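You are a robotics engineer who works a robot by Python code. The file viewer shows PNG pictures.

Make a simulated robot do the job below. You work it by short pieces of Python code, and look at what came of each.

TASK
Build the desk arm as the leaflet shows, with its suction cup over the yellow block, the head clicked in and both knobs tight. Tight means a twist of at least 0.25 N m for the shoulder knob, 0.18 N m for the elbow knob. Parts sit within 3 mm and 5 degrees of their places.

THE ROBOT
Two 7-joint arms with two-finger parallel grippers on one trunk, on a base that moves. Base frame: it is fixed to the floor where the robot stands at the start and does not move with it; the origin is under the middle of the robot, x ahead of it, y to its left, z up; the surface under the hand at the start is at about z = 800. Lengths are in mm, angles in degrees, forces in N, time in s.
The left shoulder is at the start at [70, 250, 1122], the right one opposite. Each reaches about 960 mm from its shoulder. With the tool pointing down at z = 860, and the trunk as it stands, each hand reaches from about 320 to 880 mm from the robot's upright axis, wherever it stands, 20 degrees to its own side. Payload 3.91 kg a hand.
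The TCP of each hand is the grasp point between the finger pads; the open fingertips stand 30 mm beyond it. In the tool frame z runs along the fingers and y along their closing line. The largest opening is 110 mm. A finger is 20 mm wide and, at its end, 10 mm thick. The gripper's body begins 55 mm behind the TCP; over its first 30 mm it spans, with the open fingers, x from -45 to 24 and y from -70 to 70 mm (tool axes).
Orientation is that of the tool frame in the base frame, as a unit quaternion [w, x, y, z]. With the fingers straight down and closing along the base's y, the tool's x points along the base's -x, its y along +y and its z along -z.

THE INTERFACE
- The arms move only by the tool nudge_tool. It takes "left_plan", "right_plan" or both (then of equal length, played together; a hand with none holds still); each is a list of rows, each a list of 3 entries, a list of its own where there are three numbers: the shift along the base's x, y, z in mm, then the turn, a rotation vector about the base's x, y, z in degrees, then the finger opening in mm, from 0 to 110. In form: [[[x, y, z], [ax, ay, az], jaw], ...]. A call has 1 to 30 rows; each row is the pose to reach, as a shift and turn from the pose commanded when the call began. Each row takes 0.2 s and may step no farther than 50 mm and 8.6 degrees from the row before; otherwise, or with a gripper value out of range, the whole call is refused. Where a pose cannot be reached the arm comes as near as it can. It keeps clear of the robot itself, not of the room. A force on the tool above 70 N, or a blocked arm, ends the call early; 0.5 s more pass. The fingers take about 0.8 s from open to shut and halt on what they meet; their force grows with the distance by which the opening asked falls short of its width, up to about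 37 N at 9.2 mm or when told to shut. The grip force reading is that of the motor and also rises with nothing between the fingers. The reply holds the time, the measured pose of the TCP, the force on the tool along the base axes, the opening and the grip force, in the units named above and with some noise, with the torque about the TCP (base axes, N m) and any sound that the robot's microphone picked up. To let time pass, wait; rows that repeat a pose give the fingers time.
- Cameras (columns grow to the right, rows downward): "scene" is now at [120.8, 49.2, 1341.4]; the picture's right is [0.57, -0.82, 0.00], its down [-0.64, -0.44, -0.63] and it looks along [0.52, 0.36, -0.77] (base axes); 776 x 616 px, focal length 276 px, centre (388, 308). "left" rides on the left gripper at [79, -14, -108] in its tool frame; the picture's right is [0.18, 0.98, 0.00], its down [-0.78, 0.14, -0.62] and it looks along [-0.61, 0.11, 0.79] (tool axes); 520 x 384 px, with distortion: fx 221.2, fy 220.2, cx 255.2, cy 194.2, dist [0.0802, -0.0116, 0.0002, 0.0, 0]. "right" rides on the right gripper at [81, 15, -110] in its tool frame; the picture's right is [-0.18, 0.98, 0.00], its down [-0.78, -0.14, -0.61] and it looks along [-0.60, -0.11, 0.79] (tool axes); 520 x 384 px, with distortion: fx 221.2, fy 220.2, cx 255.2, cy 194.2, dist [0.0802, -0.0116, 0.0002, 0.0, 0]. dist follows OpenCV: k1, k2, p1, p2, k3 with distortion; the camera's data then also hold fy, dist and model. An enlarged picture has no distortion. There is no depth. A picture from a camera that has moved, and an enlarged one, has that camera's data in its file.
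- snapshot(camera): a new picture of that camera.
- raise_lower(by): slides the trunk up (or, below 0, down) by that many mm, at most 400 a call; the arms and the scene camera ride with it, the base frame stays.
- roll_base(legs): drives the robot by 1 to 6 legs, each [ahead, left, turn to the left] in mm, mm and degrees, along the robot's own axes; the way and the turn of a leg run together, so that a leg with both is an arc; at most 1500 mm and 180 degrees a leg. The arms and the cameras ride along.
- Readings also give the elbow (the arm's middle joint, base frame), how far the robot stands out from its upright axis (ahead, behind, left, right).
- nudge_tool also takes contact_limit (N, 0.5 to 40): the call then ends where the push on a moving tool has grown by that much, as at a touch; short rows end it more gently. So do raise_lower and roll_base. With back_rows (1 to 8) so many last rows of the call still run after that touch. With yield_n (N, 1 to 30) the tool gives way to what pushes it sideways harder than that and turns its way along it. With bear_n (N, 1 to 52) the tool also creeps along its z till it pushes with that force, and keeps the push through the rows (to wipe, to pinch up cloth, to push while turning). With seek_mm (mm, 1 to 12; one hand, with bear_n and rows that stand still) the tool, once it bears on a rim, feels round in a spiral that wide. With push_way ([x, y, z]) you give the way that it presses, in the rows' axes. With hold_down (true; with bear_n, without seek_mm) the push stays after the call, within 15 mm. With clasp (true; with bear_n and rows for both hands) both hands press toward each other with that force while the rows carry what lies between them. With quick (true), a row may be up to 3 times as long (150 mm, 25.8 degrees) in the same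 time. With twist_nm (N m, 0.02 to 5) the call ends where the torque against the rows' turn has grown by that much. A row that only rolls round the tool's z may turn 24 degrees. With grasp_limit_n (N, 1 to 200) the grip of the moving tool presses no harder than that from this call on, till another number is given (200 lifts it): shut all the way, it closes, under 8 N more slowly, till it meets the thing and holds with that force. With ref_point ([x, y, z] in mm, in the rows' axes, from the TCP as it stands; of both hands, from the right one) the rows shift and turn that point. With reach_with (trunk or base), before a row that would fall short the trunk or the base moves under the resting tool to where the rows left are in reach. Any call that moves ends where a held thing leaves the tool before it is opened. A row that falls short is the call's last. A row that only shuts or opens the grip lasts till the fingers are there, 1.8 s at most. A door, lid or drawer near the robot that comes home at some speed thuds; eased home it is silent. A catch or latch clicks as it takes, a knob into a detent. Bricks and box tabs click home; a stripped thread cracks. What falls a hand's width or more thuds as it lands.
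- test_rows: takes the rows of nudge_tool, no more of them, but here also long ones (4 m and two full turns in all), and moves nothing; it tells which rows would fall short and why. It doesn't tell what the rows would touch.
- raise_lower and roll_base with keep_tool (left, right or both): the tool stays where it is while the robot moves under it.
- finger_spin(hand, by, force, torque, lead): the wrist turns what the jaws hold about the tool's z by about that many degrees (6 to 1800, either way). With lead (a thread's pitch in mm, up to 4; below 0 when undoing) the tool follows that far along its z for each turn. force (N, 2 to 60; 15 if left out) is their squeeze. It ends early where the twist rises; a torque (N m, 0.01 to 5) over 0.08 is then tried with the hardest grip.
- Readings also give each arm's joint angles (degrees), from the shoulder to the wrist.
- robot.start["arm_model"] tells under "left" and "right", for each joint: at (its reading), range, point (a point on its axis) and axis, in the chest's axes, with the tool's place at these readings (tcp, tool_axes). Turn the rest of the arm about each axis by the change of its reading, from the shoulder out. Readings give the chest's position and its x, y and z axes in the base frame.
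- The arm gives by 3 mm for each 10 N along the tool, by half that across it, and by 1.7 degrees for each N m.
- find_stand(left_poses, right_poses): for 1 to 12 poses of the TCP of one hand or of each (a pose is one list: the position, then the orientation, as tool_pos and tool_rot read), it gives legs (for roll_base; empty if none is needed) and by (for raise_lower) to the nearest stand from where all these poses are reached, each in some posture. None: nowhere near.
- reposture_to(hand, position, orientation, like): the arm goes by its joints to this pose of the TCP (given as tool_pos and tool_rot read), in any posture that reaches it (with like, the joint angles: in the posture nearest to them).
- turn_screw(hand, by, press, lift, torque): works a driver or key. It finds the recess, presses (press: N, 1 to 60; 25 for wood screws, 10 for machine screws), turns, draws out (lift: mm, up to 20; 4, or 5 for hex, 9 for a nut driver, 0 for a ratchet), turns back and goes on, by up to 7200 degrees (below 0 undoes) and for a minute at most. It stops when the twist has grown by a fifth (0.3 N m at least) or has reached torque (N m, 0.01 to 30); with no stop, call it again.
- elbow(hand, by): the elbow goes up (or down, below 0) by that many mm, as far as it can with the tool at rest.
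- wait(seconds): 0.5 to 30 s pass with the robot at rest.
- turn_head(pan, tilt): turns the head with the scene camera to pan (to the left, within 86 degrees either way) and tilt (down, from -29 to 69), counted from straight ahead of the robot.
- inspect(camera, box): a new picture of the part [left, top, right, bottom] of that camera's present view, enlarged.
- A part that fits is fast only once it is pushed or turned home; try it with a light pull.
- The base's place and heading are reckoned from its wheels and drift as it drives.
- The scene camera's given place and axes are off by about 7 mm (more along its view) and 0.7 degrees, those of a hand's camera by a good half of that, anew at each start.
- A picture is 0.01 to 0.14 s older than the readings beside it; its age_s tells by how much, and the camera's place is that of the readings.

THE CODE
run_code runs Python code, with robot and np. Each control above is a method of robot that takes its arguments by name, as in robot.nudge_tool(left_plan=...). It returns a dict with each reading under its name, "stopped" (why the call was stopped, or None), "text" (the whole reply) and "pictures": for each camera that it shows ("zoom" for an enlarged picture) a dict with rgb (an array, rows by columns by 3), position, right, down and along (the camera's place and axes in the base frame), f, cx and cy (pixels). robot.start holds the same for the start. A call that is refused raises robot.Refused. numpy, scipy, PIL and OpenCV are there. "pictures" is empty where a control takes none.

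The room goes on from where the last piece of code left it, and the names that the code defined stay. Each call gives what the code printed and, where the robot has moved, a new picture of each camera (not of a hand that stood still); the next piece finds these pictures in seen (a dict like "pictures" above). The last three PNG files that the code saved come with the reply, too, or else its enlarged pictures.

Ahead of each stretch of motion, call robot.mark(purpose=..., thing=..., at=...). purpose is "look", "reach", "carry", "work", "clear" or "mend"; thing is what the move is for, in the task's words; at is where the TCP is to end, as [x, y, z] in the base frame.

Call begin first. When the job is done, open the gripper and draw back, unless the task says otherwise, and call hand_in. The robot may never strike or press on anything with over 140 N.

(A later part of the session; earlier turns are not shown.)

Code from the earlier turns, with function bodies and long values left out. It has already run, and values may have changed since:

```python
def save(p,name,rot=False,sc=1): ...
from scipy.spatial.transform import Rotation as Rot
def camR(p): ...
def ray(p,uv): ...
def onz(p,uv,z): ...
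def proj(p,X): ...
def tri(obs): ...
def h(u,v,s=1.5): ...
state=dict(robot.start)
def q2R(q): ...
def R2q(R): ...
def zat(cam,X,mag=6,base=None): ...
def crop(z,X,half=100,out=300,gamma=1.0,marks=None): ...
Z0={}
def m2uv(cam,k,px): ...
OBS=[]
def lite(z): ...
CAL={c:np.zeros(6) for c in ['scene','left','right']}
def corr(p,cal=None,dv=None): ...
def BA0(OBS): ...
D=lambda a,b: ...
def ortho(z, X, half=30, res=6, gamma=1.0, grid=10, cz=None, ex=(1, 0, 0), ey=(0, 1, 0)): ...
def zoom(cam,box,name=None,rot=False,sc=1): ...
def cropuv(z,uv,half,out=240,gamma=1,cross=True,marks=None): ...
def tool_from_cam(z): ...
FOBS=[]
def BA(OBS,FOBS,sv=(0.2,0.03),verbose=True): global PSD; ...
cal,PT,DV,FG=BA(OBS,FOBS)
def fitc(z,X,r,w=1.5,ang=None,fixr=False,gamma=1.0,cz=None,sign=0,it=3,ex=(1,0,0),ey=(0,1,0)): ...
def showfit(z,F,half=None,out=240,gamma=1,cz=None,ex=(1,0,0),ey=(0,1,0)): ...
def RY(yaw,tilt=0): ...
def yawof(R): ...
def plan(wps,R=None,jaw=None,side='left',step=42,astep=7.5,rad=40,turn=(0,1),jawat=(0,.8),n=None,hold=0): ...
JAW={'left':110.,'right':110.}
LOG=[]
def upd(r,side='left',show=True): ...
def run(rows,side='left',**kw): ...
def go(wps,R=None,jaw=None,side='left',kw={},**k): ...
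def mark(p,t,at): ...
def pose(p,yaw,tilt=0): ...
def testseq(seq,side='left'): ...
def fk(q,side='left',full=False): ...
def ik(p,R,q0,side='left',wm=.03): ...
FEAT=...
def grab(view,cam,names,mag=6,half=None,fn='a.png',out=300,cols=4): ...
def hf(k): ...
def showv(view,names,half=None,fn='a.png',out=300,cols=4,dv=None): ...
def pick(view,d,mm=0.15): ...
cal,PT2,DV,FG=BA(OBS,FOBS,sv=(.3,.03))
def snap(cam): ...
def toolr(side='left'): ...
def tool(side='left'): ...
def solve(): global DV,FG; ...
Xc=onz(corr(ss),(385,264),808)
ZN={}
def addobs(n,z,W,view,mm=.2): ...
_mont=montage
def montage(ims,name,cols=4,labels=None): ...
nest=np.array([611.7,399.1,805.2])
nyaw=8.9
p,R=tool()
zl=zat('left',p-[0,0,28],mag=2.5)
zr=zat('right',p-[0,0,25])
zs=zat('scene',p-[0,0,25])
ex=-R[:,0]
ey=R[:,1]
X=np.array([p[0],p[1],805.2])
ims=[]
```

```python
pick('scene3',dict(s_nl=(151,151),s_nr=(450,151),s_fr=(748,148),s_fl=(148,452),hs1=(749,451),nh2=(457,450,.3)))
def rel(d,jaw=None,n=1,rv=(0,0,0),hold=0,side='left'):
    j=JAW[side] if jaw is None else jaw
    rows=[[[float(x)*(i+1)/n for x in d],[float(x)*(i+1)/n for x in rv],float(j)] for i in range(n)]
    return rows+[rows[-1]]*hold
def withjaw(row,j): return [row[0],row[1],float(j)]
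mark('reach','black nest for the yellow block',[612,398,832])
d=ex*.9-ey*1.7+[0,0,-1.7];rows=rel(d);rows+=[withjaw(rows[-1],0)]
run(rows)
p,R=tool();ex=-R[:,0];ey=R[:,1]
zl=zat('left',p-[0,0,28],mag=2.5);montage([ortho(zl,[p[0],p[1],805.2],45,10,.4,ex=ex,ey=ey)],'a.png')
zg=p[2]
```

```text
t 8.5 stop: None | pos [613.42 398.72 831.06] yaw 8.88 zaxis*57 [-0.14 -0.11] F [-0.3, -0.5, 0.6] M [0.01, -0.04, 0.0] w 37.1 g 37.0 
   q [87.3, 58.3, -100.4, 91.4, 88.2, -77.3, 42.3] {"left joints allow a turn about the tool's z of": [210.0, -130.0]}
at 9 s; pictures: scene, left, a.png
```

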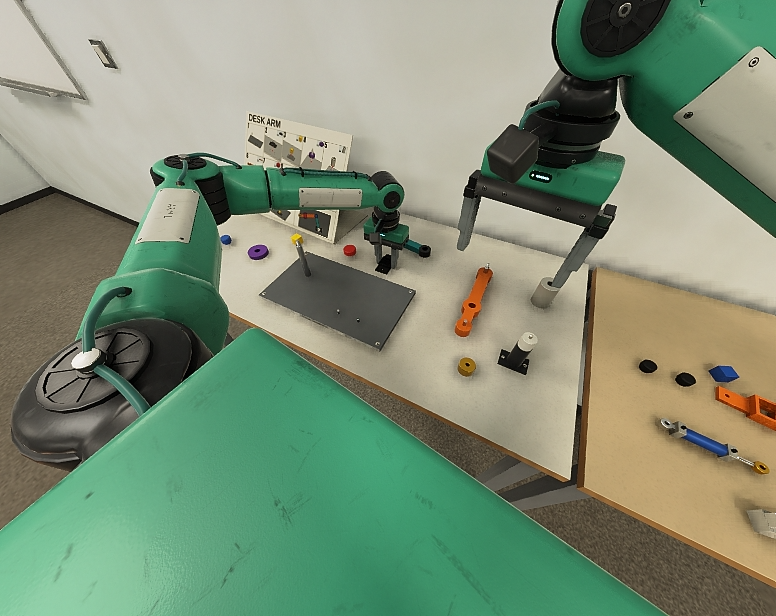

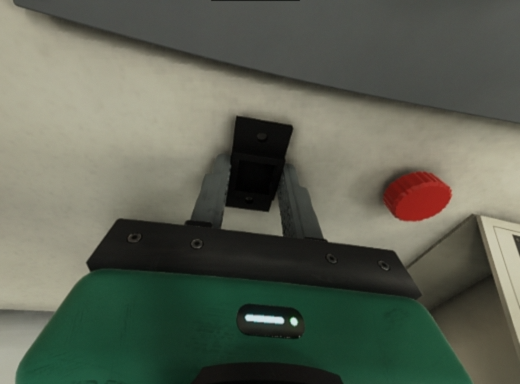

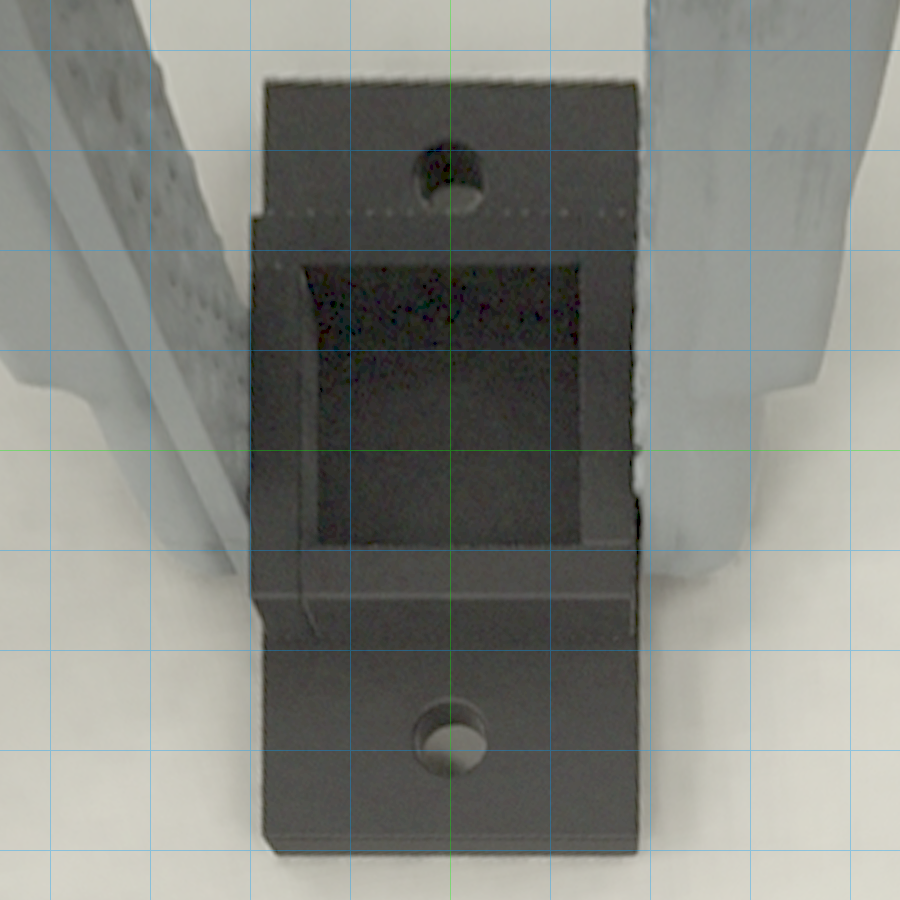

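```python
def solve(sv=(.5,.04)):
    global DV,FG
    cal,PT2,DV,FG=BA(OBS,FOBS,sv=sv);CAL.update(cal);PT.update(PT2)
solve()
for k in DV:print(k,DV[k])
pc=(PT['pin1']+PT['pin2'])/2;d=PT['pin2']-PT['pin1'];pyaw=np.degrees(np.arctan2(d[1],d[0]))
d=PT['s_nr']-PT['s_nl']+PT['s_fr']-PT['s_fl'];pyaw2=np.degrees(np.arctan2(d[1],d[0]));print(pc,pyaw,pyaw2)
Rn=RY(pyaw2);loc=np.array([.65,0,30.9]);tp=pc+[0,0,3.5]-Rn@loc
mark('carry','black nest onto the two pins',tp-[0,0,16])
p,R=tool()
go([p+[0,0,60],tp+[0,0,34],tp],Rn,turn=(.1,.9),rad=30)
def pins_view():
    p,R=tool();ims=[];Z={}
    for cam in ['left','scene','right']:
        for k in ['pin1','pin2']:
            z=zat(cam,PT[k],mag=5);Z[cam,k]=z
            ims.append(ortho(z,PT[k],15,14,.5,grid=5,ex=-R[:,0]*[1,1,0],ey=R[:,1]*[1,1,0]))
    montage([ims[i] for i in (1,3,5,0,2,4)],'a.png',3);return Z
Z=pins_view()
```

```text
rms obs 0.31115412007835785 fing 0.45834746187806036 fg [ 9.65  0.52 30.28]
scene [-0.55  3.7  -5.35  0.22 -0.3   0.43] +- [0.85 0.92 1.02 0.06 0.07 0.07]
left [  0.26  -3.41 -11.83  -0.02  -0.02   0.33] +- [0.29 0.61 0.82 0.08 0.07 0.07]
right [ 0.47 -2.8  -3.29 -0.17  0.17 -0.06] +- [0.31 0.62 0.89 0.08 0.07 0.07]
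worst [('nh2', 'scene3', np.float64(1.3)), ('red', 'left1', np.float64(1.1)), ('ua_c', 'scene0', np.float64(1.1)), ('red', 'left3', np.float64(0.8)), ('s_fr', 'scene1', np.float64(0.8))]
left0 [ 0.03  0.27  0.38 -0.   -0.02  0.01]
left1 [-0.65 -0.31  0.22  0.01  0.02 -0.  ]
left2 [ 0.1  -0.48  0.03 -0.   -0.   -0.01]
left3 [-0.1   0.31 -0.54 -0.    0.01 -0.01]
right0 [ 0.52  0.17 -0.2   0.   -0.01  0.01]
right2 [ 0.16  0.06  0.13  0.01 -0.01 -0.  ]
scene0 [-0.02 -0.04 -0.05 -0.    0.    0.  ]
scene1 [-0.04 -0.   -0.01  0.    0.    0.  ]
scene2 [ 0.02  0.03  0.04  0.   -0.    0.  ]
scene3 [-0.02 -0.02  0.01 -0.   -0.   -0.01]
[394.38 359.41 823.64] -82.72553416888829 -82.7383842100479
t 12.4 stop: None | pos [391.32 360.75 857.56] yaw -82.88 zaxis*57 [-0.2  -0.48] F [-1.2, -0.6, -1.0] M [-0.04, -0.01, -0.01] w 37.1 g 37.0 
   q [85.8, 80.1, -99.2, 132.8, 80.7, -80.4, -29.5] {"left joints allow a turn about the tool's z of": [140.0, -200.0]}
at 12 s; pictures: scene, left, a.png
```

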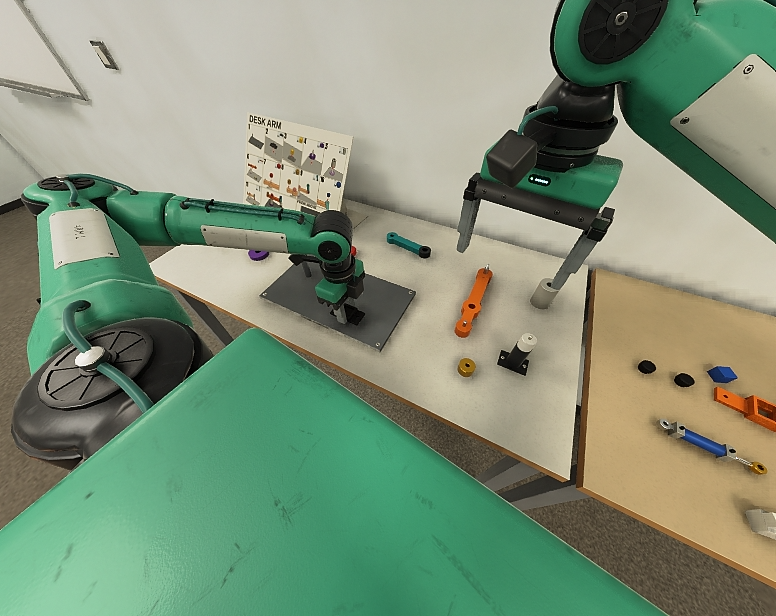

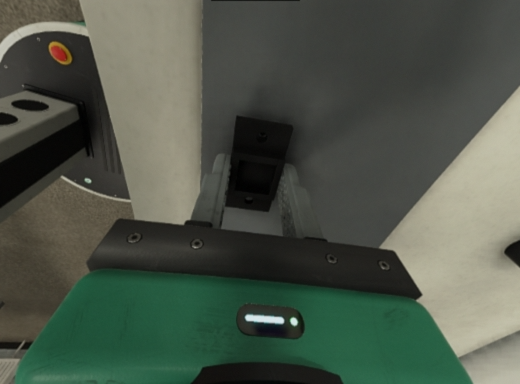

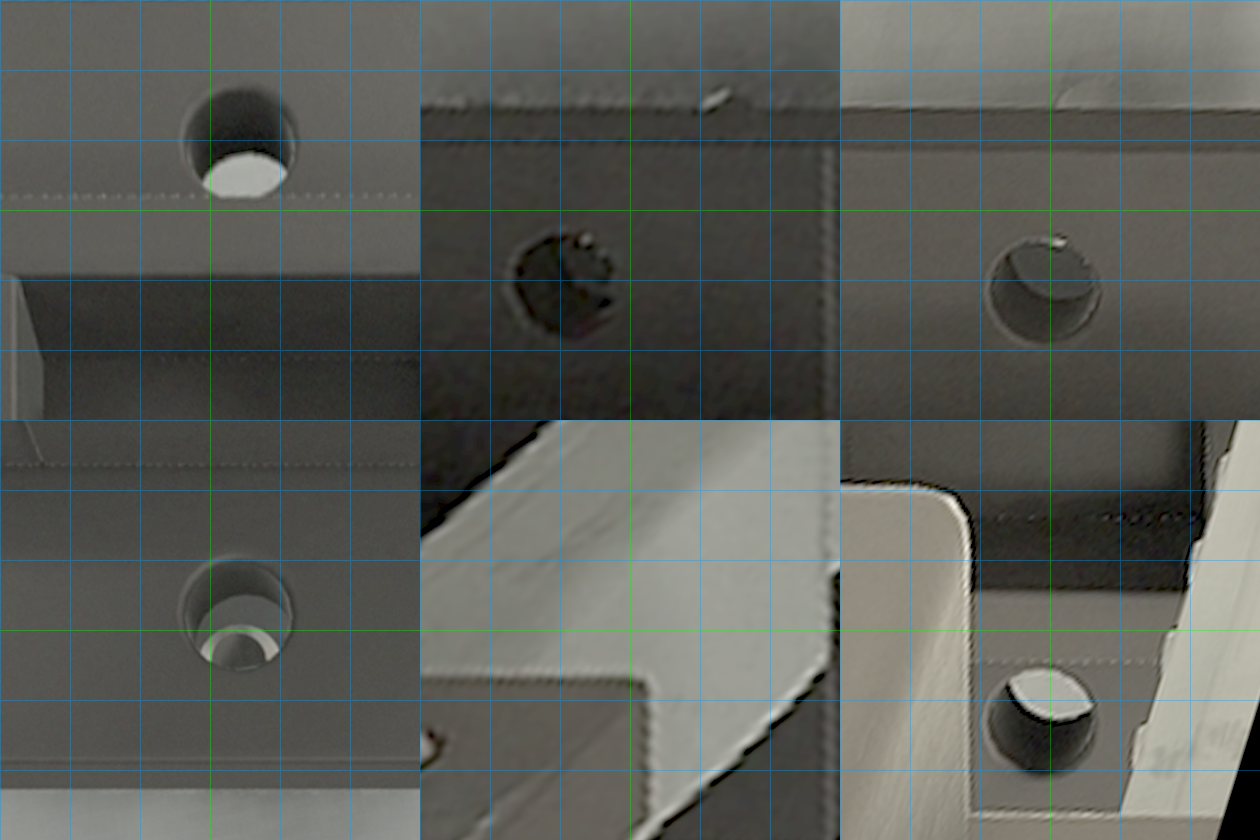

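```python
for L in LOG: print(L['time'],L['left_tool_pos'],L['left_tool_rot'],L['right_tool_pos'])
for i in range(3): print(tool()[0],tool('right')[0],snap('scene')['position'])
print([ (Z[k]['position'],Z[k]['age_s']) for k in Z])
p,R=tool();ex=-R[:,0]*[1,1,0];ey=R[:,1]*[1,1,0]
def cell(k,px): return PT[k]+ex*(210-px[1]%420)/14+ey*(210-px[0]%420)/14
def uvof(cam,k,px): c=corr(Z[cam,k]);return c,proj(c,cell(k,px))
o2=[uvof('left','pin2',(240,145)),uvof('scene','pin2',(563,285)),uvof('right','pin2',(1044,291))]
o1=[uvof('left','pin1',(237,613)),uvof('right','pin1',(1043,720))]
print(tri(o2[1:]),tri(o2))
zf=p[2]-25.9
for o in o2: print('hole2',onz(*o,zf),PT['pin2'])
for o in o1: print('hole1',onz(*o,zf),PT['pin1'])
print('pin1 by left',cell('pin1',(239,658)))
```

```text
4.3 [624.4, 342.2, 979.5] [-0.002, -0.093, 0.996, -0.001] [419.3, 72.6, 1137.4]
5.8 [629.4, 340.6, 852.2] [0.001, -0.09, 0.996, 0.001] [419.0, 72.5, 1137.2]
7.4 [612.3, 400.6, 830.3] [-0.001, -0.077, 0.997, -0.001] [419.0, 72.6, 1137.4]
8.5 [611.8, 399.3, 830.3] [-0.001, -0.077, 0.997, -0.002] [419.1, 72.5, 1137.2]
12.4 [393.2, 358.9, 858.0] [0.002, 0.662, 0.749, -0.005] [419.1, 72.6, 1137.2]
[391.32 360.75 857.56] [ 416.95   74.33 1137.73] [ 121.5   49.1 1341.6]
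[391.32 360.75 857.56] [ 416.95   74.33 1137.73] [ 121.5   49.1 1341.6]
[391.32 360.75 857.56] [ 416.95   74.33 1137.73] [ 121.5   49.1 1341.6]
[(array([368. , 438.3, 965. ]), 0.049), (array([368. , 438.3, 965. ]), 0.049), (array([ 121.5,   49.1, 1341.6]), 0.04), (array([ 121.5,   49.1, 1341.6]), 0.04), (array([ 336.1,   89.6, 1247.8]), 0.041), (array([ 336.1,   89.6, 1247.8]), 0.041)]
(array([395.96, 331.29, 834.54]), [0.14, 0.14]) (array([396.11, 332.82, 831.84]), [1.46, 1.22, 0.28])
hole2 [394.69 333.33 831.66] [397.92 331.66 823.64]
hole2 [397.59 333.07 831.66] [397.92 331.66 823.64]
hole2 [396.39 332.8  831.66] [397.92 331.66 823.64]
hole1 [387.79 389.08 831.66] [390.84 387.16 823.64]
hole1 [389.43 387.88 831.66] [390.84 387.16 823.64]
pin1 by left [388.53 388.89 823.64]
at 12 s; pictures: none, as the robot has not moved
```

```python
r=robot.wait(seconds=0.5);upd(r);print(r['left_tool_pos'],r['left_tool_rot'],r['right_tool_pos'],tool('right')[0])
Z=pins_view()
```

```text
t 12.9 stop: None | pos [391.39 360.91 857.73] yaw -82.83 zaxis*57 [-0.19 -0.45] F [0.3, 0.6, -0.2] M [0.02, 0.01, 0.0] w 37.1 g 36.8 
   q [85.8, 80.1, -99.1, 132.8, 80.7, -80.5, -29.5] {'left_mean force': [0.12, 0.01, -0.25], 'right_mean force': [0.01, 0.11, 0.24]}
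[393.2, 359.1, 858.2] [0.002, 0.662, 0.75, -0.005] [419.1, 72.6, 1137.2] [ 416.96   74.23 1137.73]
at 13 s; pictures: scene, a.png
```

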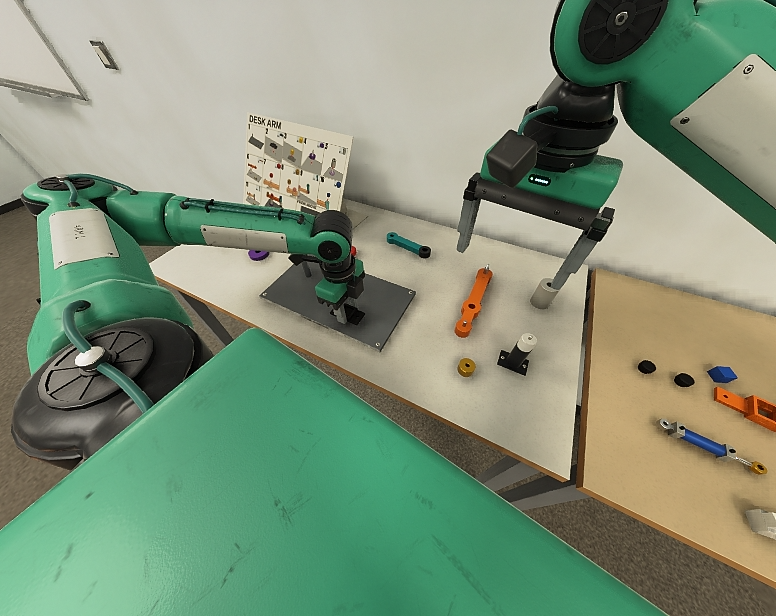

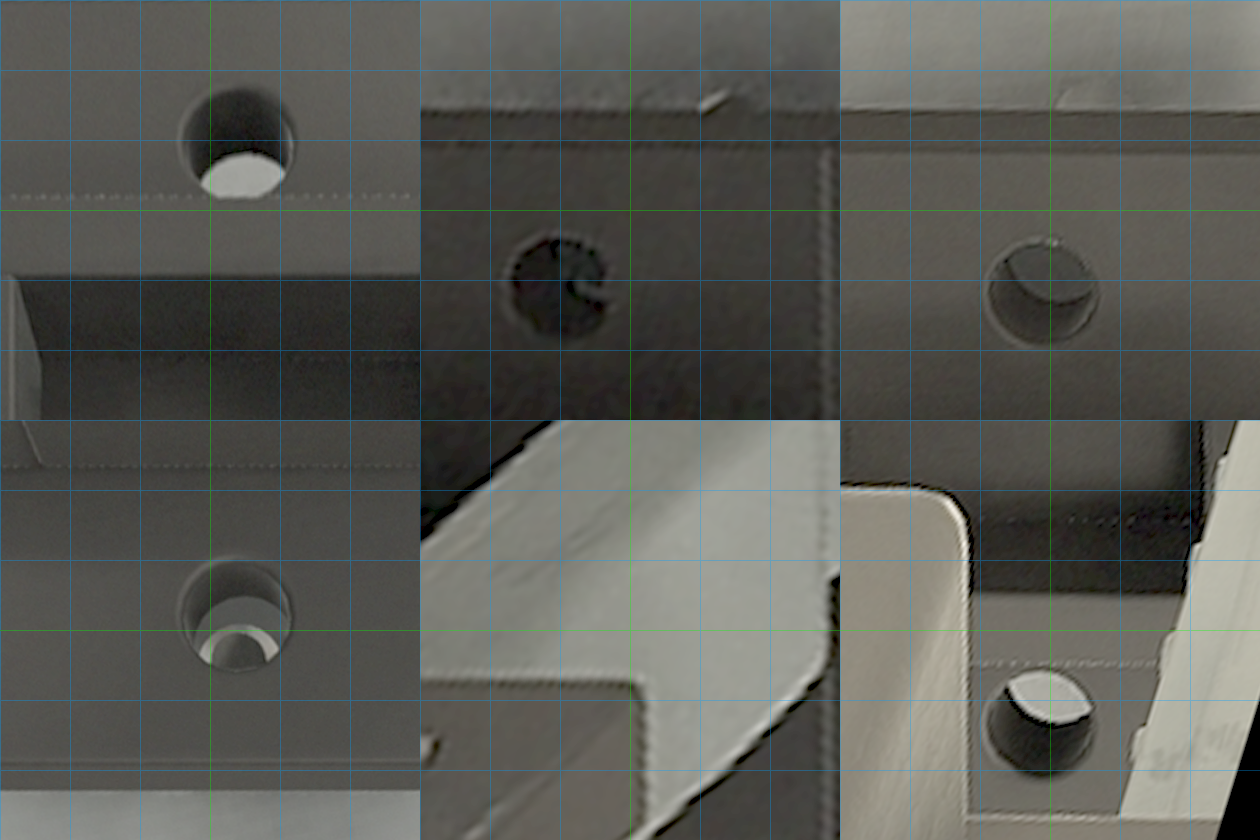

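```python
def tiltR(a,b): return Rot.from_rotvec(np.radians([b,-a,0])).as_matrix()   # leans a downward z by (a,b) degrees
SAG=tiltR(.24,.08)
CMD={'left':[np.array([393.83,359.05,857.3]),tiltR(.04,-.35)@RY(-82.89)],'right':[np.array([418.,73.5,1137.4]),RY(0)]}
def est(side='left'):
    pc_,R=tool(side);return (pc_+toolr(side)[0])/2,R
def plan(wps,R=None,jaw=None,side='left',step=42,astep=7.5,rad=40,turn=(0,1),jawat=(0,.8),n=None,hold=0):
    p0,Rc=CMD[side];P=[p0]+[np.array(w,float) for w in wps];pts=[P[0]]
    for i in range(1,len(P)-1):
        a,b=P[i-1]-P[i],P[i+1]-P[i];la,lb=np.linalg.norm(a),np.linalg.norm(b)
        rd=rad[i-1] if isinstance(rad,(list,tuple)) else rad
        A=P[i]+a/la*min(rd,la*.5);B=P[i]+b/lb*min(rd,lb*.5)
        pts+=[(1-t)**2*A+2*t*(1-t)*P[i]+t*t*B for t in np.linspace(0,1,12)]
    pts=np.array(pts+[P[-1]]);s=np.r_[0,np.cumsum(np.linalg.norm(np.diff(pts,axis=0),axis=1))];L=max(s[-1],1e-6)
    rv=np.degrees(Rot.from_matrix(SAG@R@Rc.T).as_rotvec()) if R is not None else np.zeros(3)
    j0=JAW[side];j1=j0 if jaw is None else jaw
    def prof(t,a=.25):
        t=np.clip(t,0,1);v=1/(1-a)
        return np.where(t<a,v*t*t/(2*a),np.where(t>1-a,1-v*(1-t)**2/(2*a),v*(t-a/2)))
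    for N in ([n] if n else range(2,31)):
        t=np.arange(0,N+1)/N;u=prof(t);w=prof((t-turn[0])/(turn[1]-turn[0]),.15)
        if np.diff(u).max()*L<=step and np.diff(w).max()*np.linalg.norm(rv)<=astep:break
    jj=j0+(j1-j0)*np.clip((t-jawat[0])/(jawat[1]-jawat[0]),0,1)
    rows=[[[float(np.interp(u[i]*L,s,pts[:,k])-p0[k]) for k in range(3)],[float(x) for x in rv*w[i]],float(jj[i])] for i in range(1,N+1)]
    return rows+[rows[-1]]*min(hold,30-len(rows))
def resync(side='left'):
    p,R=est(side);CMD[side]=[p,SAG@R]
def upd(r,side='left',show=True):
    state.update({k:v for k,v in r.items() if k!='pictures'});LOG.append({k:v for k,v in r.items() if k!='pictures'})
    if show:
        p,R=tool(side)
        print('t',r.get('time'),'stop:',r['stopped'],'| cam',p,'read',r[side+'_tool_pos'],'cmd',CMD[side][0],'yaw %.2f'%yawof(R),'lean',R[:2,2]*57.3,'\n   F',r[side+'_contact_force'],'M',r[side+'_moment'],'w',r[side+'_width'],'g',r[side+'_grasp_force'],'q',r[side+'_joint angles'],{k:v for k,v in r.items() if k not in robot.start and 'joints allow' not in k})
    return r
def run(rows,side='left',**kw):
    r=robot.nudge_tool(**{side+'_plan':rows},**kw);JAW[side]=rows[-1][2]
    CMD[side]=[CMD[side][0]+rows[-1][0],Rot.from_rotvec(np.radians(rows[-1][1])).as_matrix()@CMD[side][1]]
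    upd(r,side)
    if r['stopped'] or 'bear_n' in kw or 'yield_n' in kw: resync(side)
    return r
def down(dxy,dz,step=3,rv=(0,0,0),first=1.0,side='left'):
    zs=[first]+list(np.linspace(first,dz,int(np.ceil((dz-first)/step))+1)[1:])
    return [[[float(dxy[0]),float(dxy[1]),-float(z)],[float(a) for a in rv],JAW[side]] for z in zs]
def rvto(R,side='left'): return np.degrees(Rot.from_matrix(R@tool(side)[1].T).as_rotvec())
mark('carry','black nest onto the two pins',[394.5,358.8,841.3])
r=run(down((.8,-.7),19,rv=rvto(Rn)),contact_limit=6);print(r['text'][:200])
Z=pins_view();save(zat('scene',pc),'b.png')
```

```text
t 14.9 stop: stopped in row 7 (left hand): the force on the tool changed by as much as was asked; the commanded pose now lies on the row's line, as far along as the tool got | cam [395.25 357.84 843.22] read [394.4, 358.3, 842.7] cmd [394.63 358.35 838.3 ] yaw -82.82 lean [0.05 0.15] 
   F [0.6, 0.3, 0.7] M [0.0, 0.02, 0.02] w 37.1 g 37.3 q [86.9, 79.0, -103.2, 132.3, 78.2, -78.6, -28.3] {'stopped in row 7 (left hand)': "the force on the tool changed by as much as was asked; the commanded pose now lies on the row's line, as far along as the tool got"}
time: 14.9
left_tool_pos: [394.4, 358.3, 842.7]
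left_tool_rot: [0.0, 0.661, 0.75, 0.0]
left_contact_force: [0.6, 0.3, 0.7]
left_moment: [0.0, 0.02, 0.02]
left_width: 37.1
left_grasp_force: 37.3
left_j
at 15 s; pictures: scene, left, a.png, b.png
```

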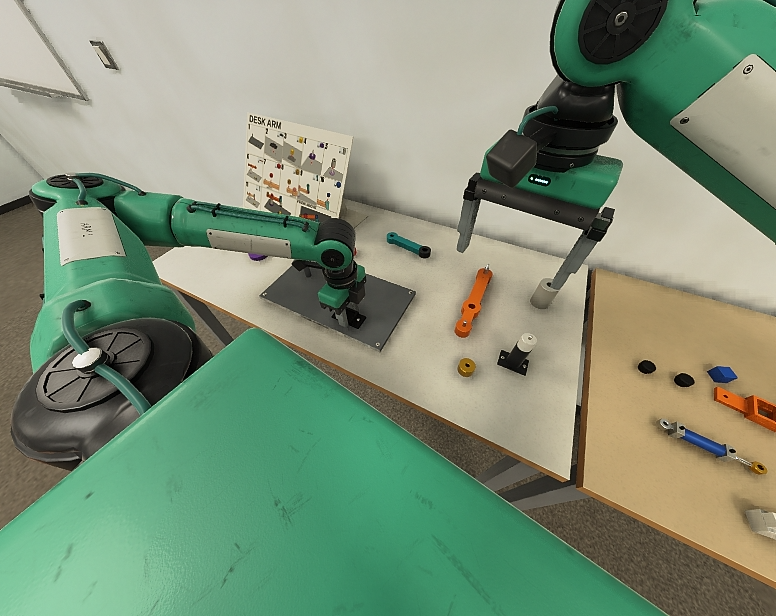

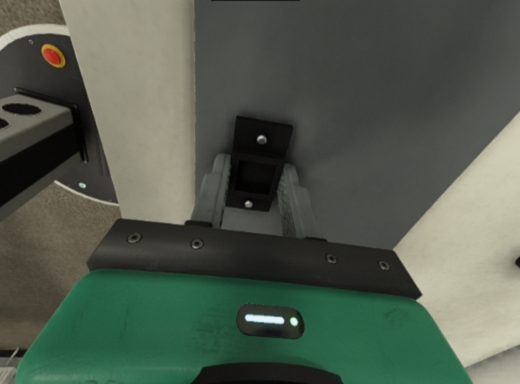

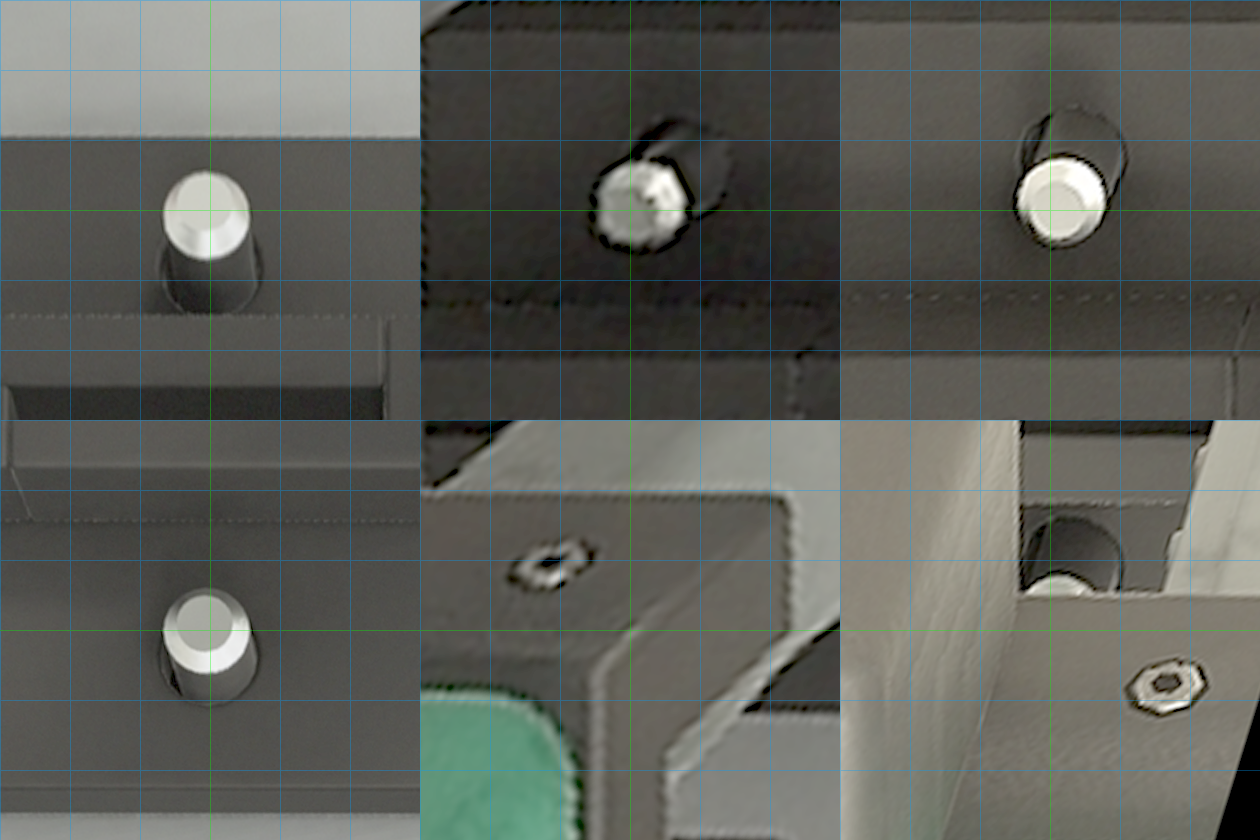

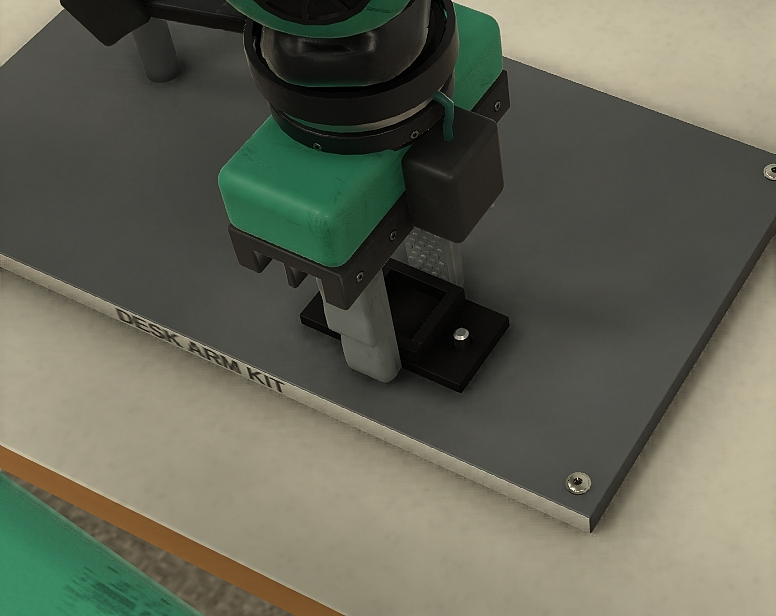

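```python
zs=zat('scene',[538,687,824]);ims=[ortho(z,[538,687,824],25,8) for z in (Z0['scene','block'],Z0['left','block'])];montage(ims,'b.png')
def release(j,side='left'):
    return [[[0,0,0],[0,0,0],float(j)]]
p=CMD['left'][0];blk=np.array([538,687.2,824.]);byaw=-92.5
mark('clear','black nest',p+[0,0,60])
run(release(50))
mark('reach','yellow block',[blk[0],blk[1],841.5])
go([[p[0],p[1],900],[425,440,1000],[520,640,1000],[blk[0],blk[1],930],[blk[0],blk[1],872]],RY(byaw),46,rad=50)
def handview(X,half=30,res=12,gamma=1,mag=2.5,grid=10):
    p,R=tool();z=zat('left',X,mag=mag);ex=-R[:,0]*[1,1,0];ex/=np.linalg.norm(ex);ey=np.cross([0,0,1],ex)
    C=p+R[:,2]*(X[2]-p[2])/R[2,2]
    global HV;HV=dict(z=z,C=C,ex=ex,ey=ey,p=p,R=R,half=half,res=res)
    return ortho(z,C,half,res,gamma,grid=grid,ex=ex,ey=ey)
montage([handview(blk)],'a.png')
```

```text
t 15.6 stop: None | cam [393.39 358.12 842.61] read [394.2, 357.4, 842.1] cmd [394.82 358.07 842.96] yaw -82.88 lean [-0.05  0.2 ] 
   F [0.0, 0.2, 0.1] M [-0.02, 0.01, -0.02] w 49.7 g 0.1 q [86.9, 79.1, -103.2, 132.4, 78.2, -78.5, -28.3] {'left_mean force': [0.33, -0.23, 0.18], 'right_mean force': [-0.18, -0.12, -0.1]}
t 19.6 stop: None | cam [538.41 685.09 871.22] read [537.7, 686.8, 870.9] cmd [538.  687.2 872. ] yaw -92.41 lean [ 0.02 -0.16] 
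   F [-0.6, -0.5, 1.0] M [-0.01, -0.01, 0.02] w 47.0 g 0.1 q [86.9, 78.3, -94.9, 74.2, 91.6, -81.9, -96.7] {}
at 20 s; pictures: scene, left, b.png, a.png
```

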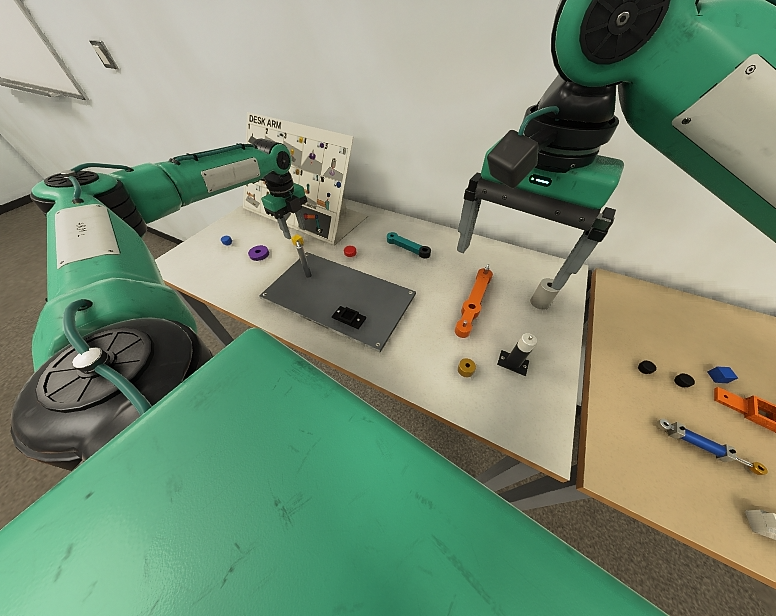

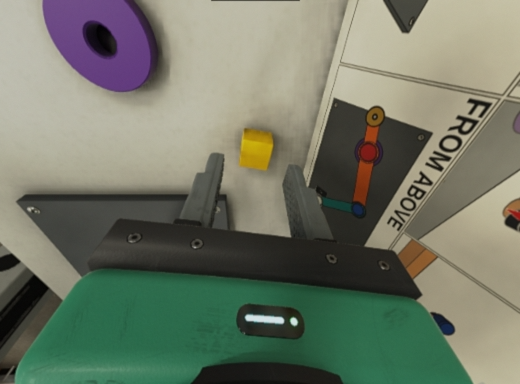

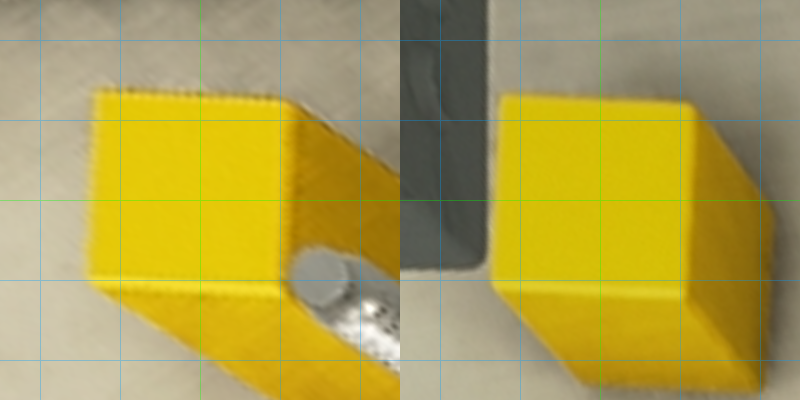

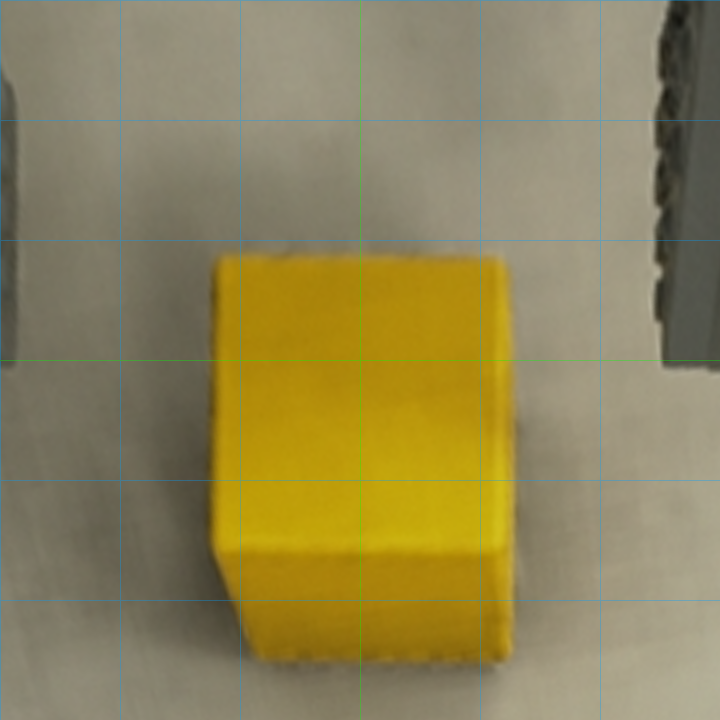

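```python
grab('left4','left',['purple','s_nl','s_fl'],mag=2.5,fn='a.png',out=400)
p,R=tool();ims=[];ZZ=[zat('scene',p-[0,0,35]),zat('right',p-[0,0,35])]
for z in ZZ:
  if z is None: continue
  for s,a in [(1,1),(1,-1),(-1,1),(-1,-1)]:
    uv=proj(corr(z),p+R@[a*FG[0],s*(state['left_width']/2+FG[1]),FG[2]]);ims.append(cropuv(z,uv,25,300,gamma=.7))
ims.append(ortho(ZZ[0],[538,687,824],25,6))
montage(ims,'b.png',5)
```

```text
at 20 s; pictures: a.png, b.png
```

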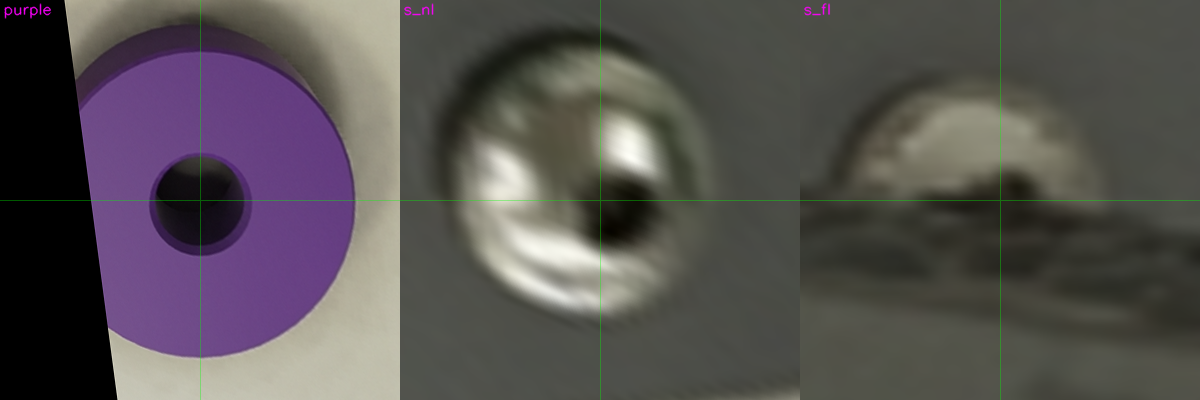

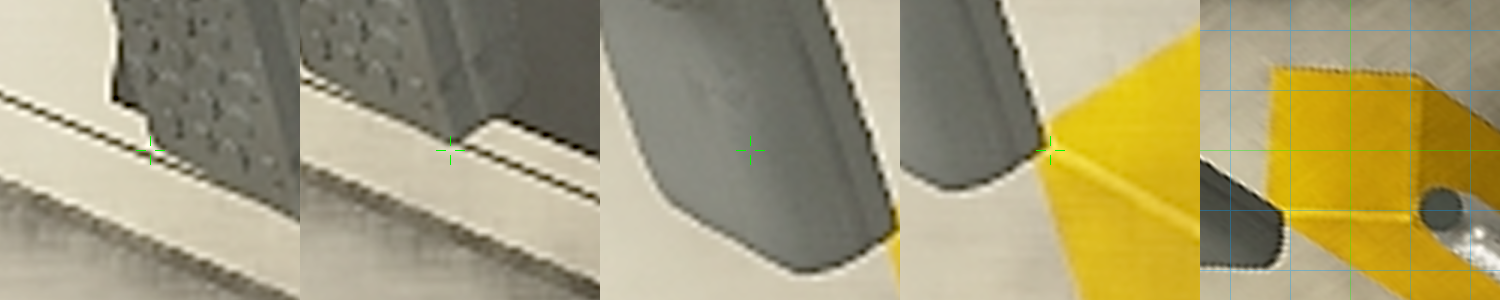

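```python
pick('left4',dict(purple=(201,204.5,.3),s_nl=(617,209,.4)))
def grip_down(dex,dey,dz,step=14,jaw=0,R=None):
    c=CMD['left'][0];d=HV['ex']*dex+HV['ey']*dey
    rows=plan([c+d+[0,0,-dz*.4],c+d+[0,0,-dz]],R,step=step,rad=8)
    rows+=[rows[-1],withjaw(rows[-1],jaw)]
    return run(rows)
grip_down(-3.4,-.2,29.7)
montage([handview(blk)],'a.png')
```

```text
t 21.1 stop: None | cam [537.57 690.47 840.98] read [537.1, 690.6, 841.5] cmd [537.94 690.61 842.3 ] yaw -92.58 lean [ 0.02 -0.2 ] 
   F [-0.2, 1.0, 0.2] M [-0.05, -0.01, 0.01] w 23.7 g 36.6 q [86.7, 77.4, -99.4, 72.5, 93.3, -77.6, -97.8] {'left_mean force': [0.2, 0.06, 0.04], 'right_mean force': [-0.04, -0.08, -0.11]}
at 21 s; pictures: scene, left, a.png
```

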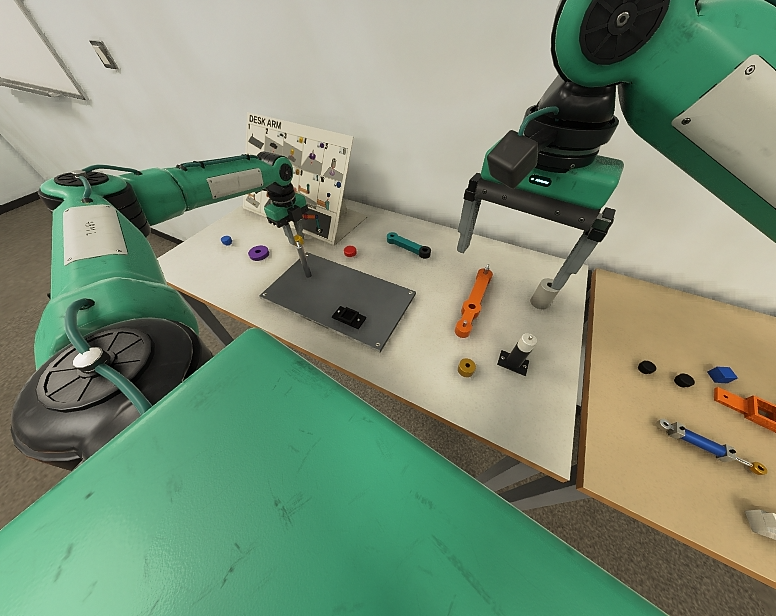

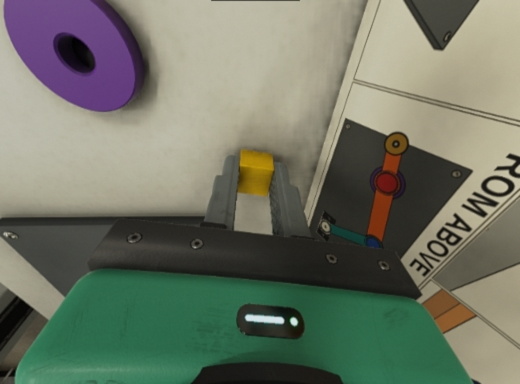

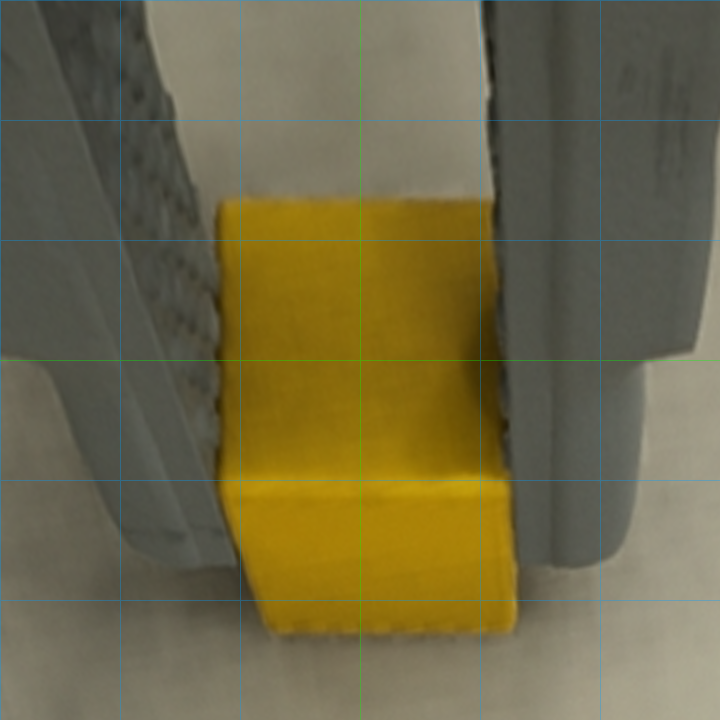

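```python
c=CMD['left'][0];locB=np.array([-1.2,0,41.3]);tp=np.array([pc[0],pc[1],829])-Rn@locB
mark('carry','yellow block into the nest',[tp[0],tp[1],858])
go([[c[0],c[1],930],[520,640,1010],[425,440,1010],[tp[0],tp[1],920],tp],Rn,rad=50)
im=handview(np.array([pc[0],pc[1],823.6]),36,12,.5,grid=5)
z=zat('scene',pc+[0,0,5]);zr=zat('right',pc+[0,0,5],mag=4)
montage([im],'a.png');montage([ortho(zz,[pc[0],pc[1],824.6],36,8,.5,ex=HV['ex'],ey=HV['ey']) for zz in (z,zr)],'b.png')
```

```text
t 25.1 stop: None | cam [393.88 360.54 868.77] read [392.9, 359.9, 869.0] cmd [394.23 360.6  870.3 ] yaw -82.80 lean [-0.06 -0.07] 
   F [-0.4, 0.3, -0.3] M [-0.04, 0.02, 0.05] w 23.7 g 37.0 q [87.9, 80.3, -99.4, 133.2, 81.7, -81.8, -29.3] {}
at 25 s; pictures: scene, left, a.png, b.png
```

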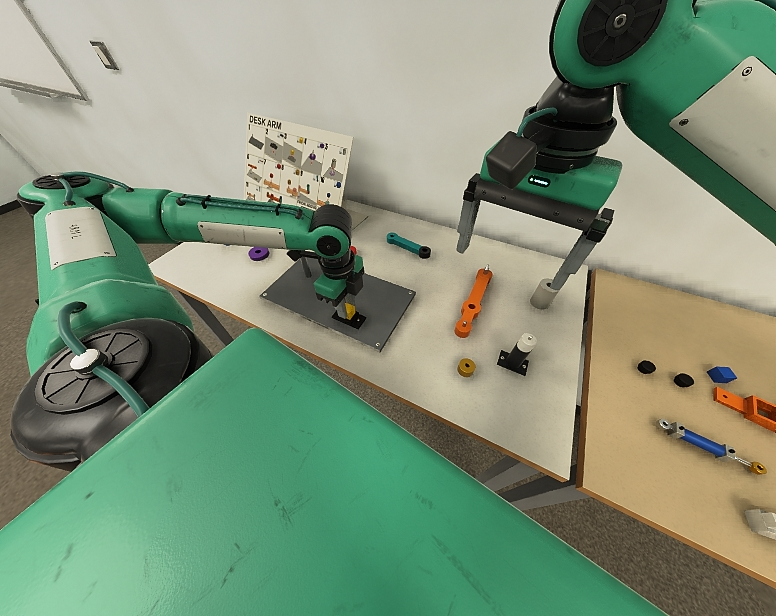

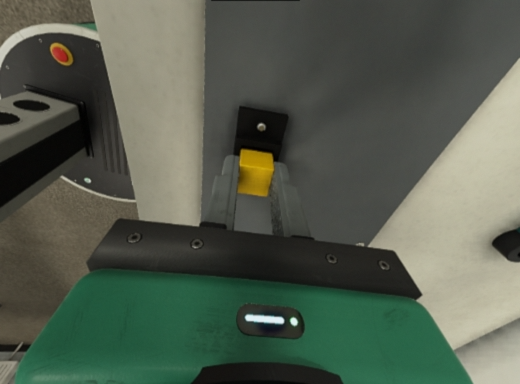

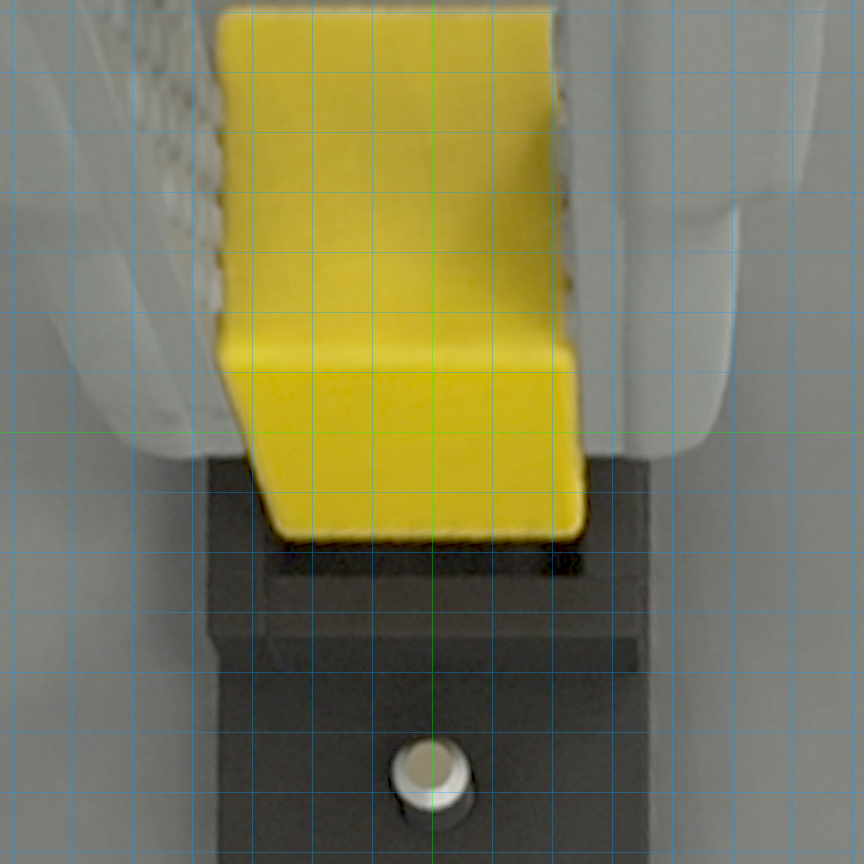

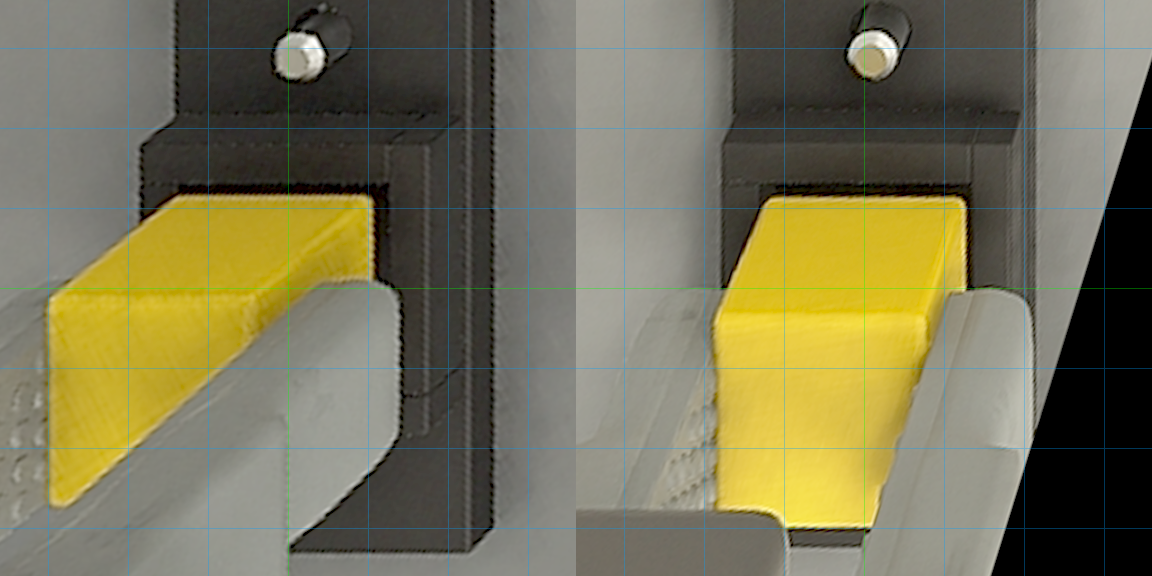

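```python
d=HV['ex']*-.6+HV['ey']*.6
r=run(down(d,14,step=2.5,first=.3),contact_limit=5)
z=zat('scene',pc+[0,0,5]);zr=zat('right',pc+[0,0,5],mag=4)
montage([handview(np.array([pc[0],pc[1],823.6]),36,8,.5,grid=5)]+[ortho(zz,[pc[0],pc[1],824.6],36,8,.5,ex=HV['ex'],ey=HV['ey']) for zz in (z,zr)],'b.png')
```

```text
t 27.1 stop: stopped in row 7 (left hand): the force on the tool changed by as much as was asked; the commanded pose now lies on the row's line, as far along as the tool got | cam [395.29 361.   859.26] read [394.1, 362.1, 859.3] cmd [394.75 361.27 856.3 ] yaw -82.80 lean [-0.05  0.01] 
   F [-0.2, 0.6, 0.3] M [-0.01, 0.01, 0.01] w 23.7 g 36.9 q [86.6, 80.1, -99.9, 132.7, 80.4, -80.6, -29.3] {'stopped in row 7 (left hand)': "the force on the tool changed by as much as was asked; the commanded pose now lies on the row's line, as far along as the tool got"}
at 27 s; pictures: scene, left, b.png
```

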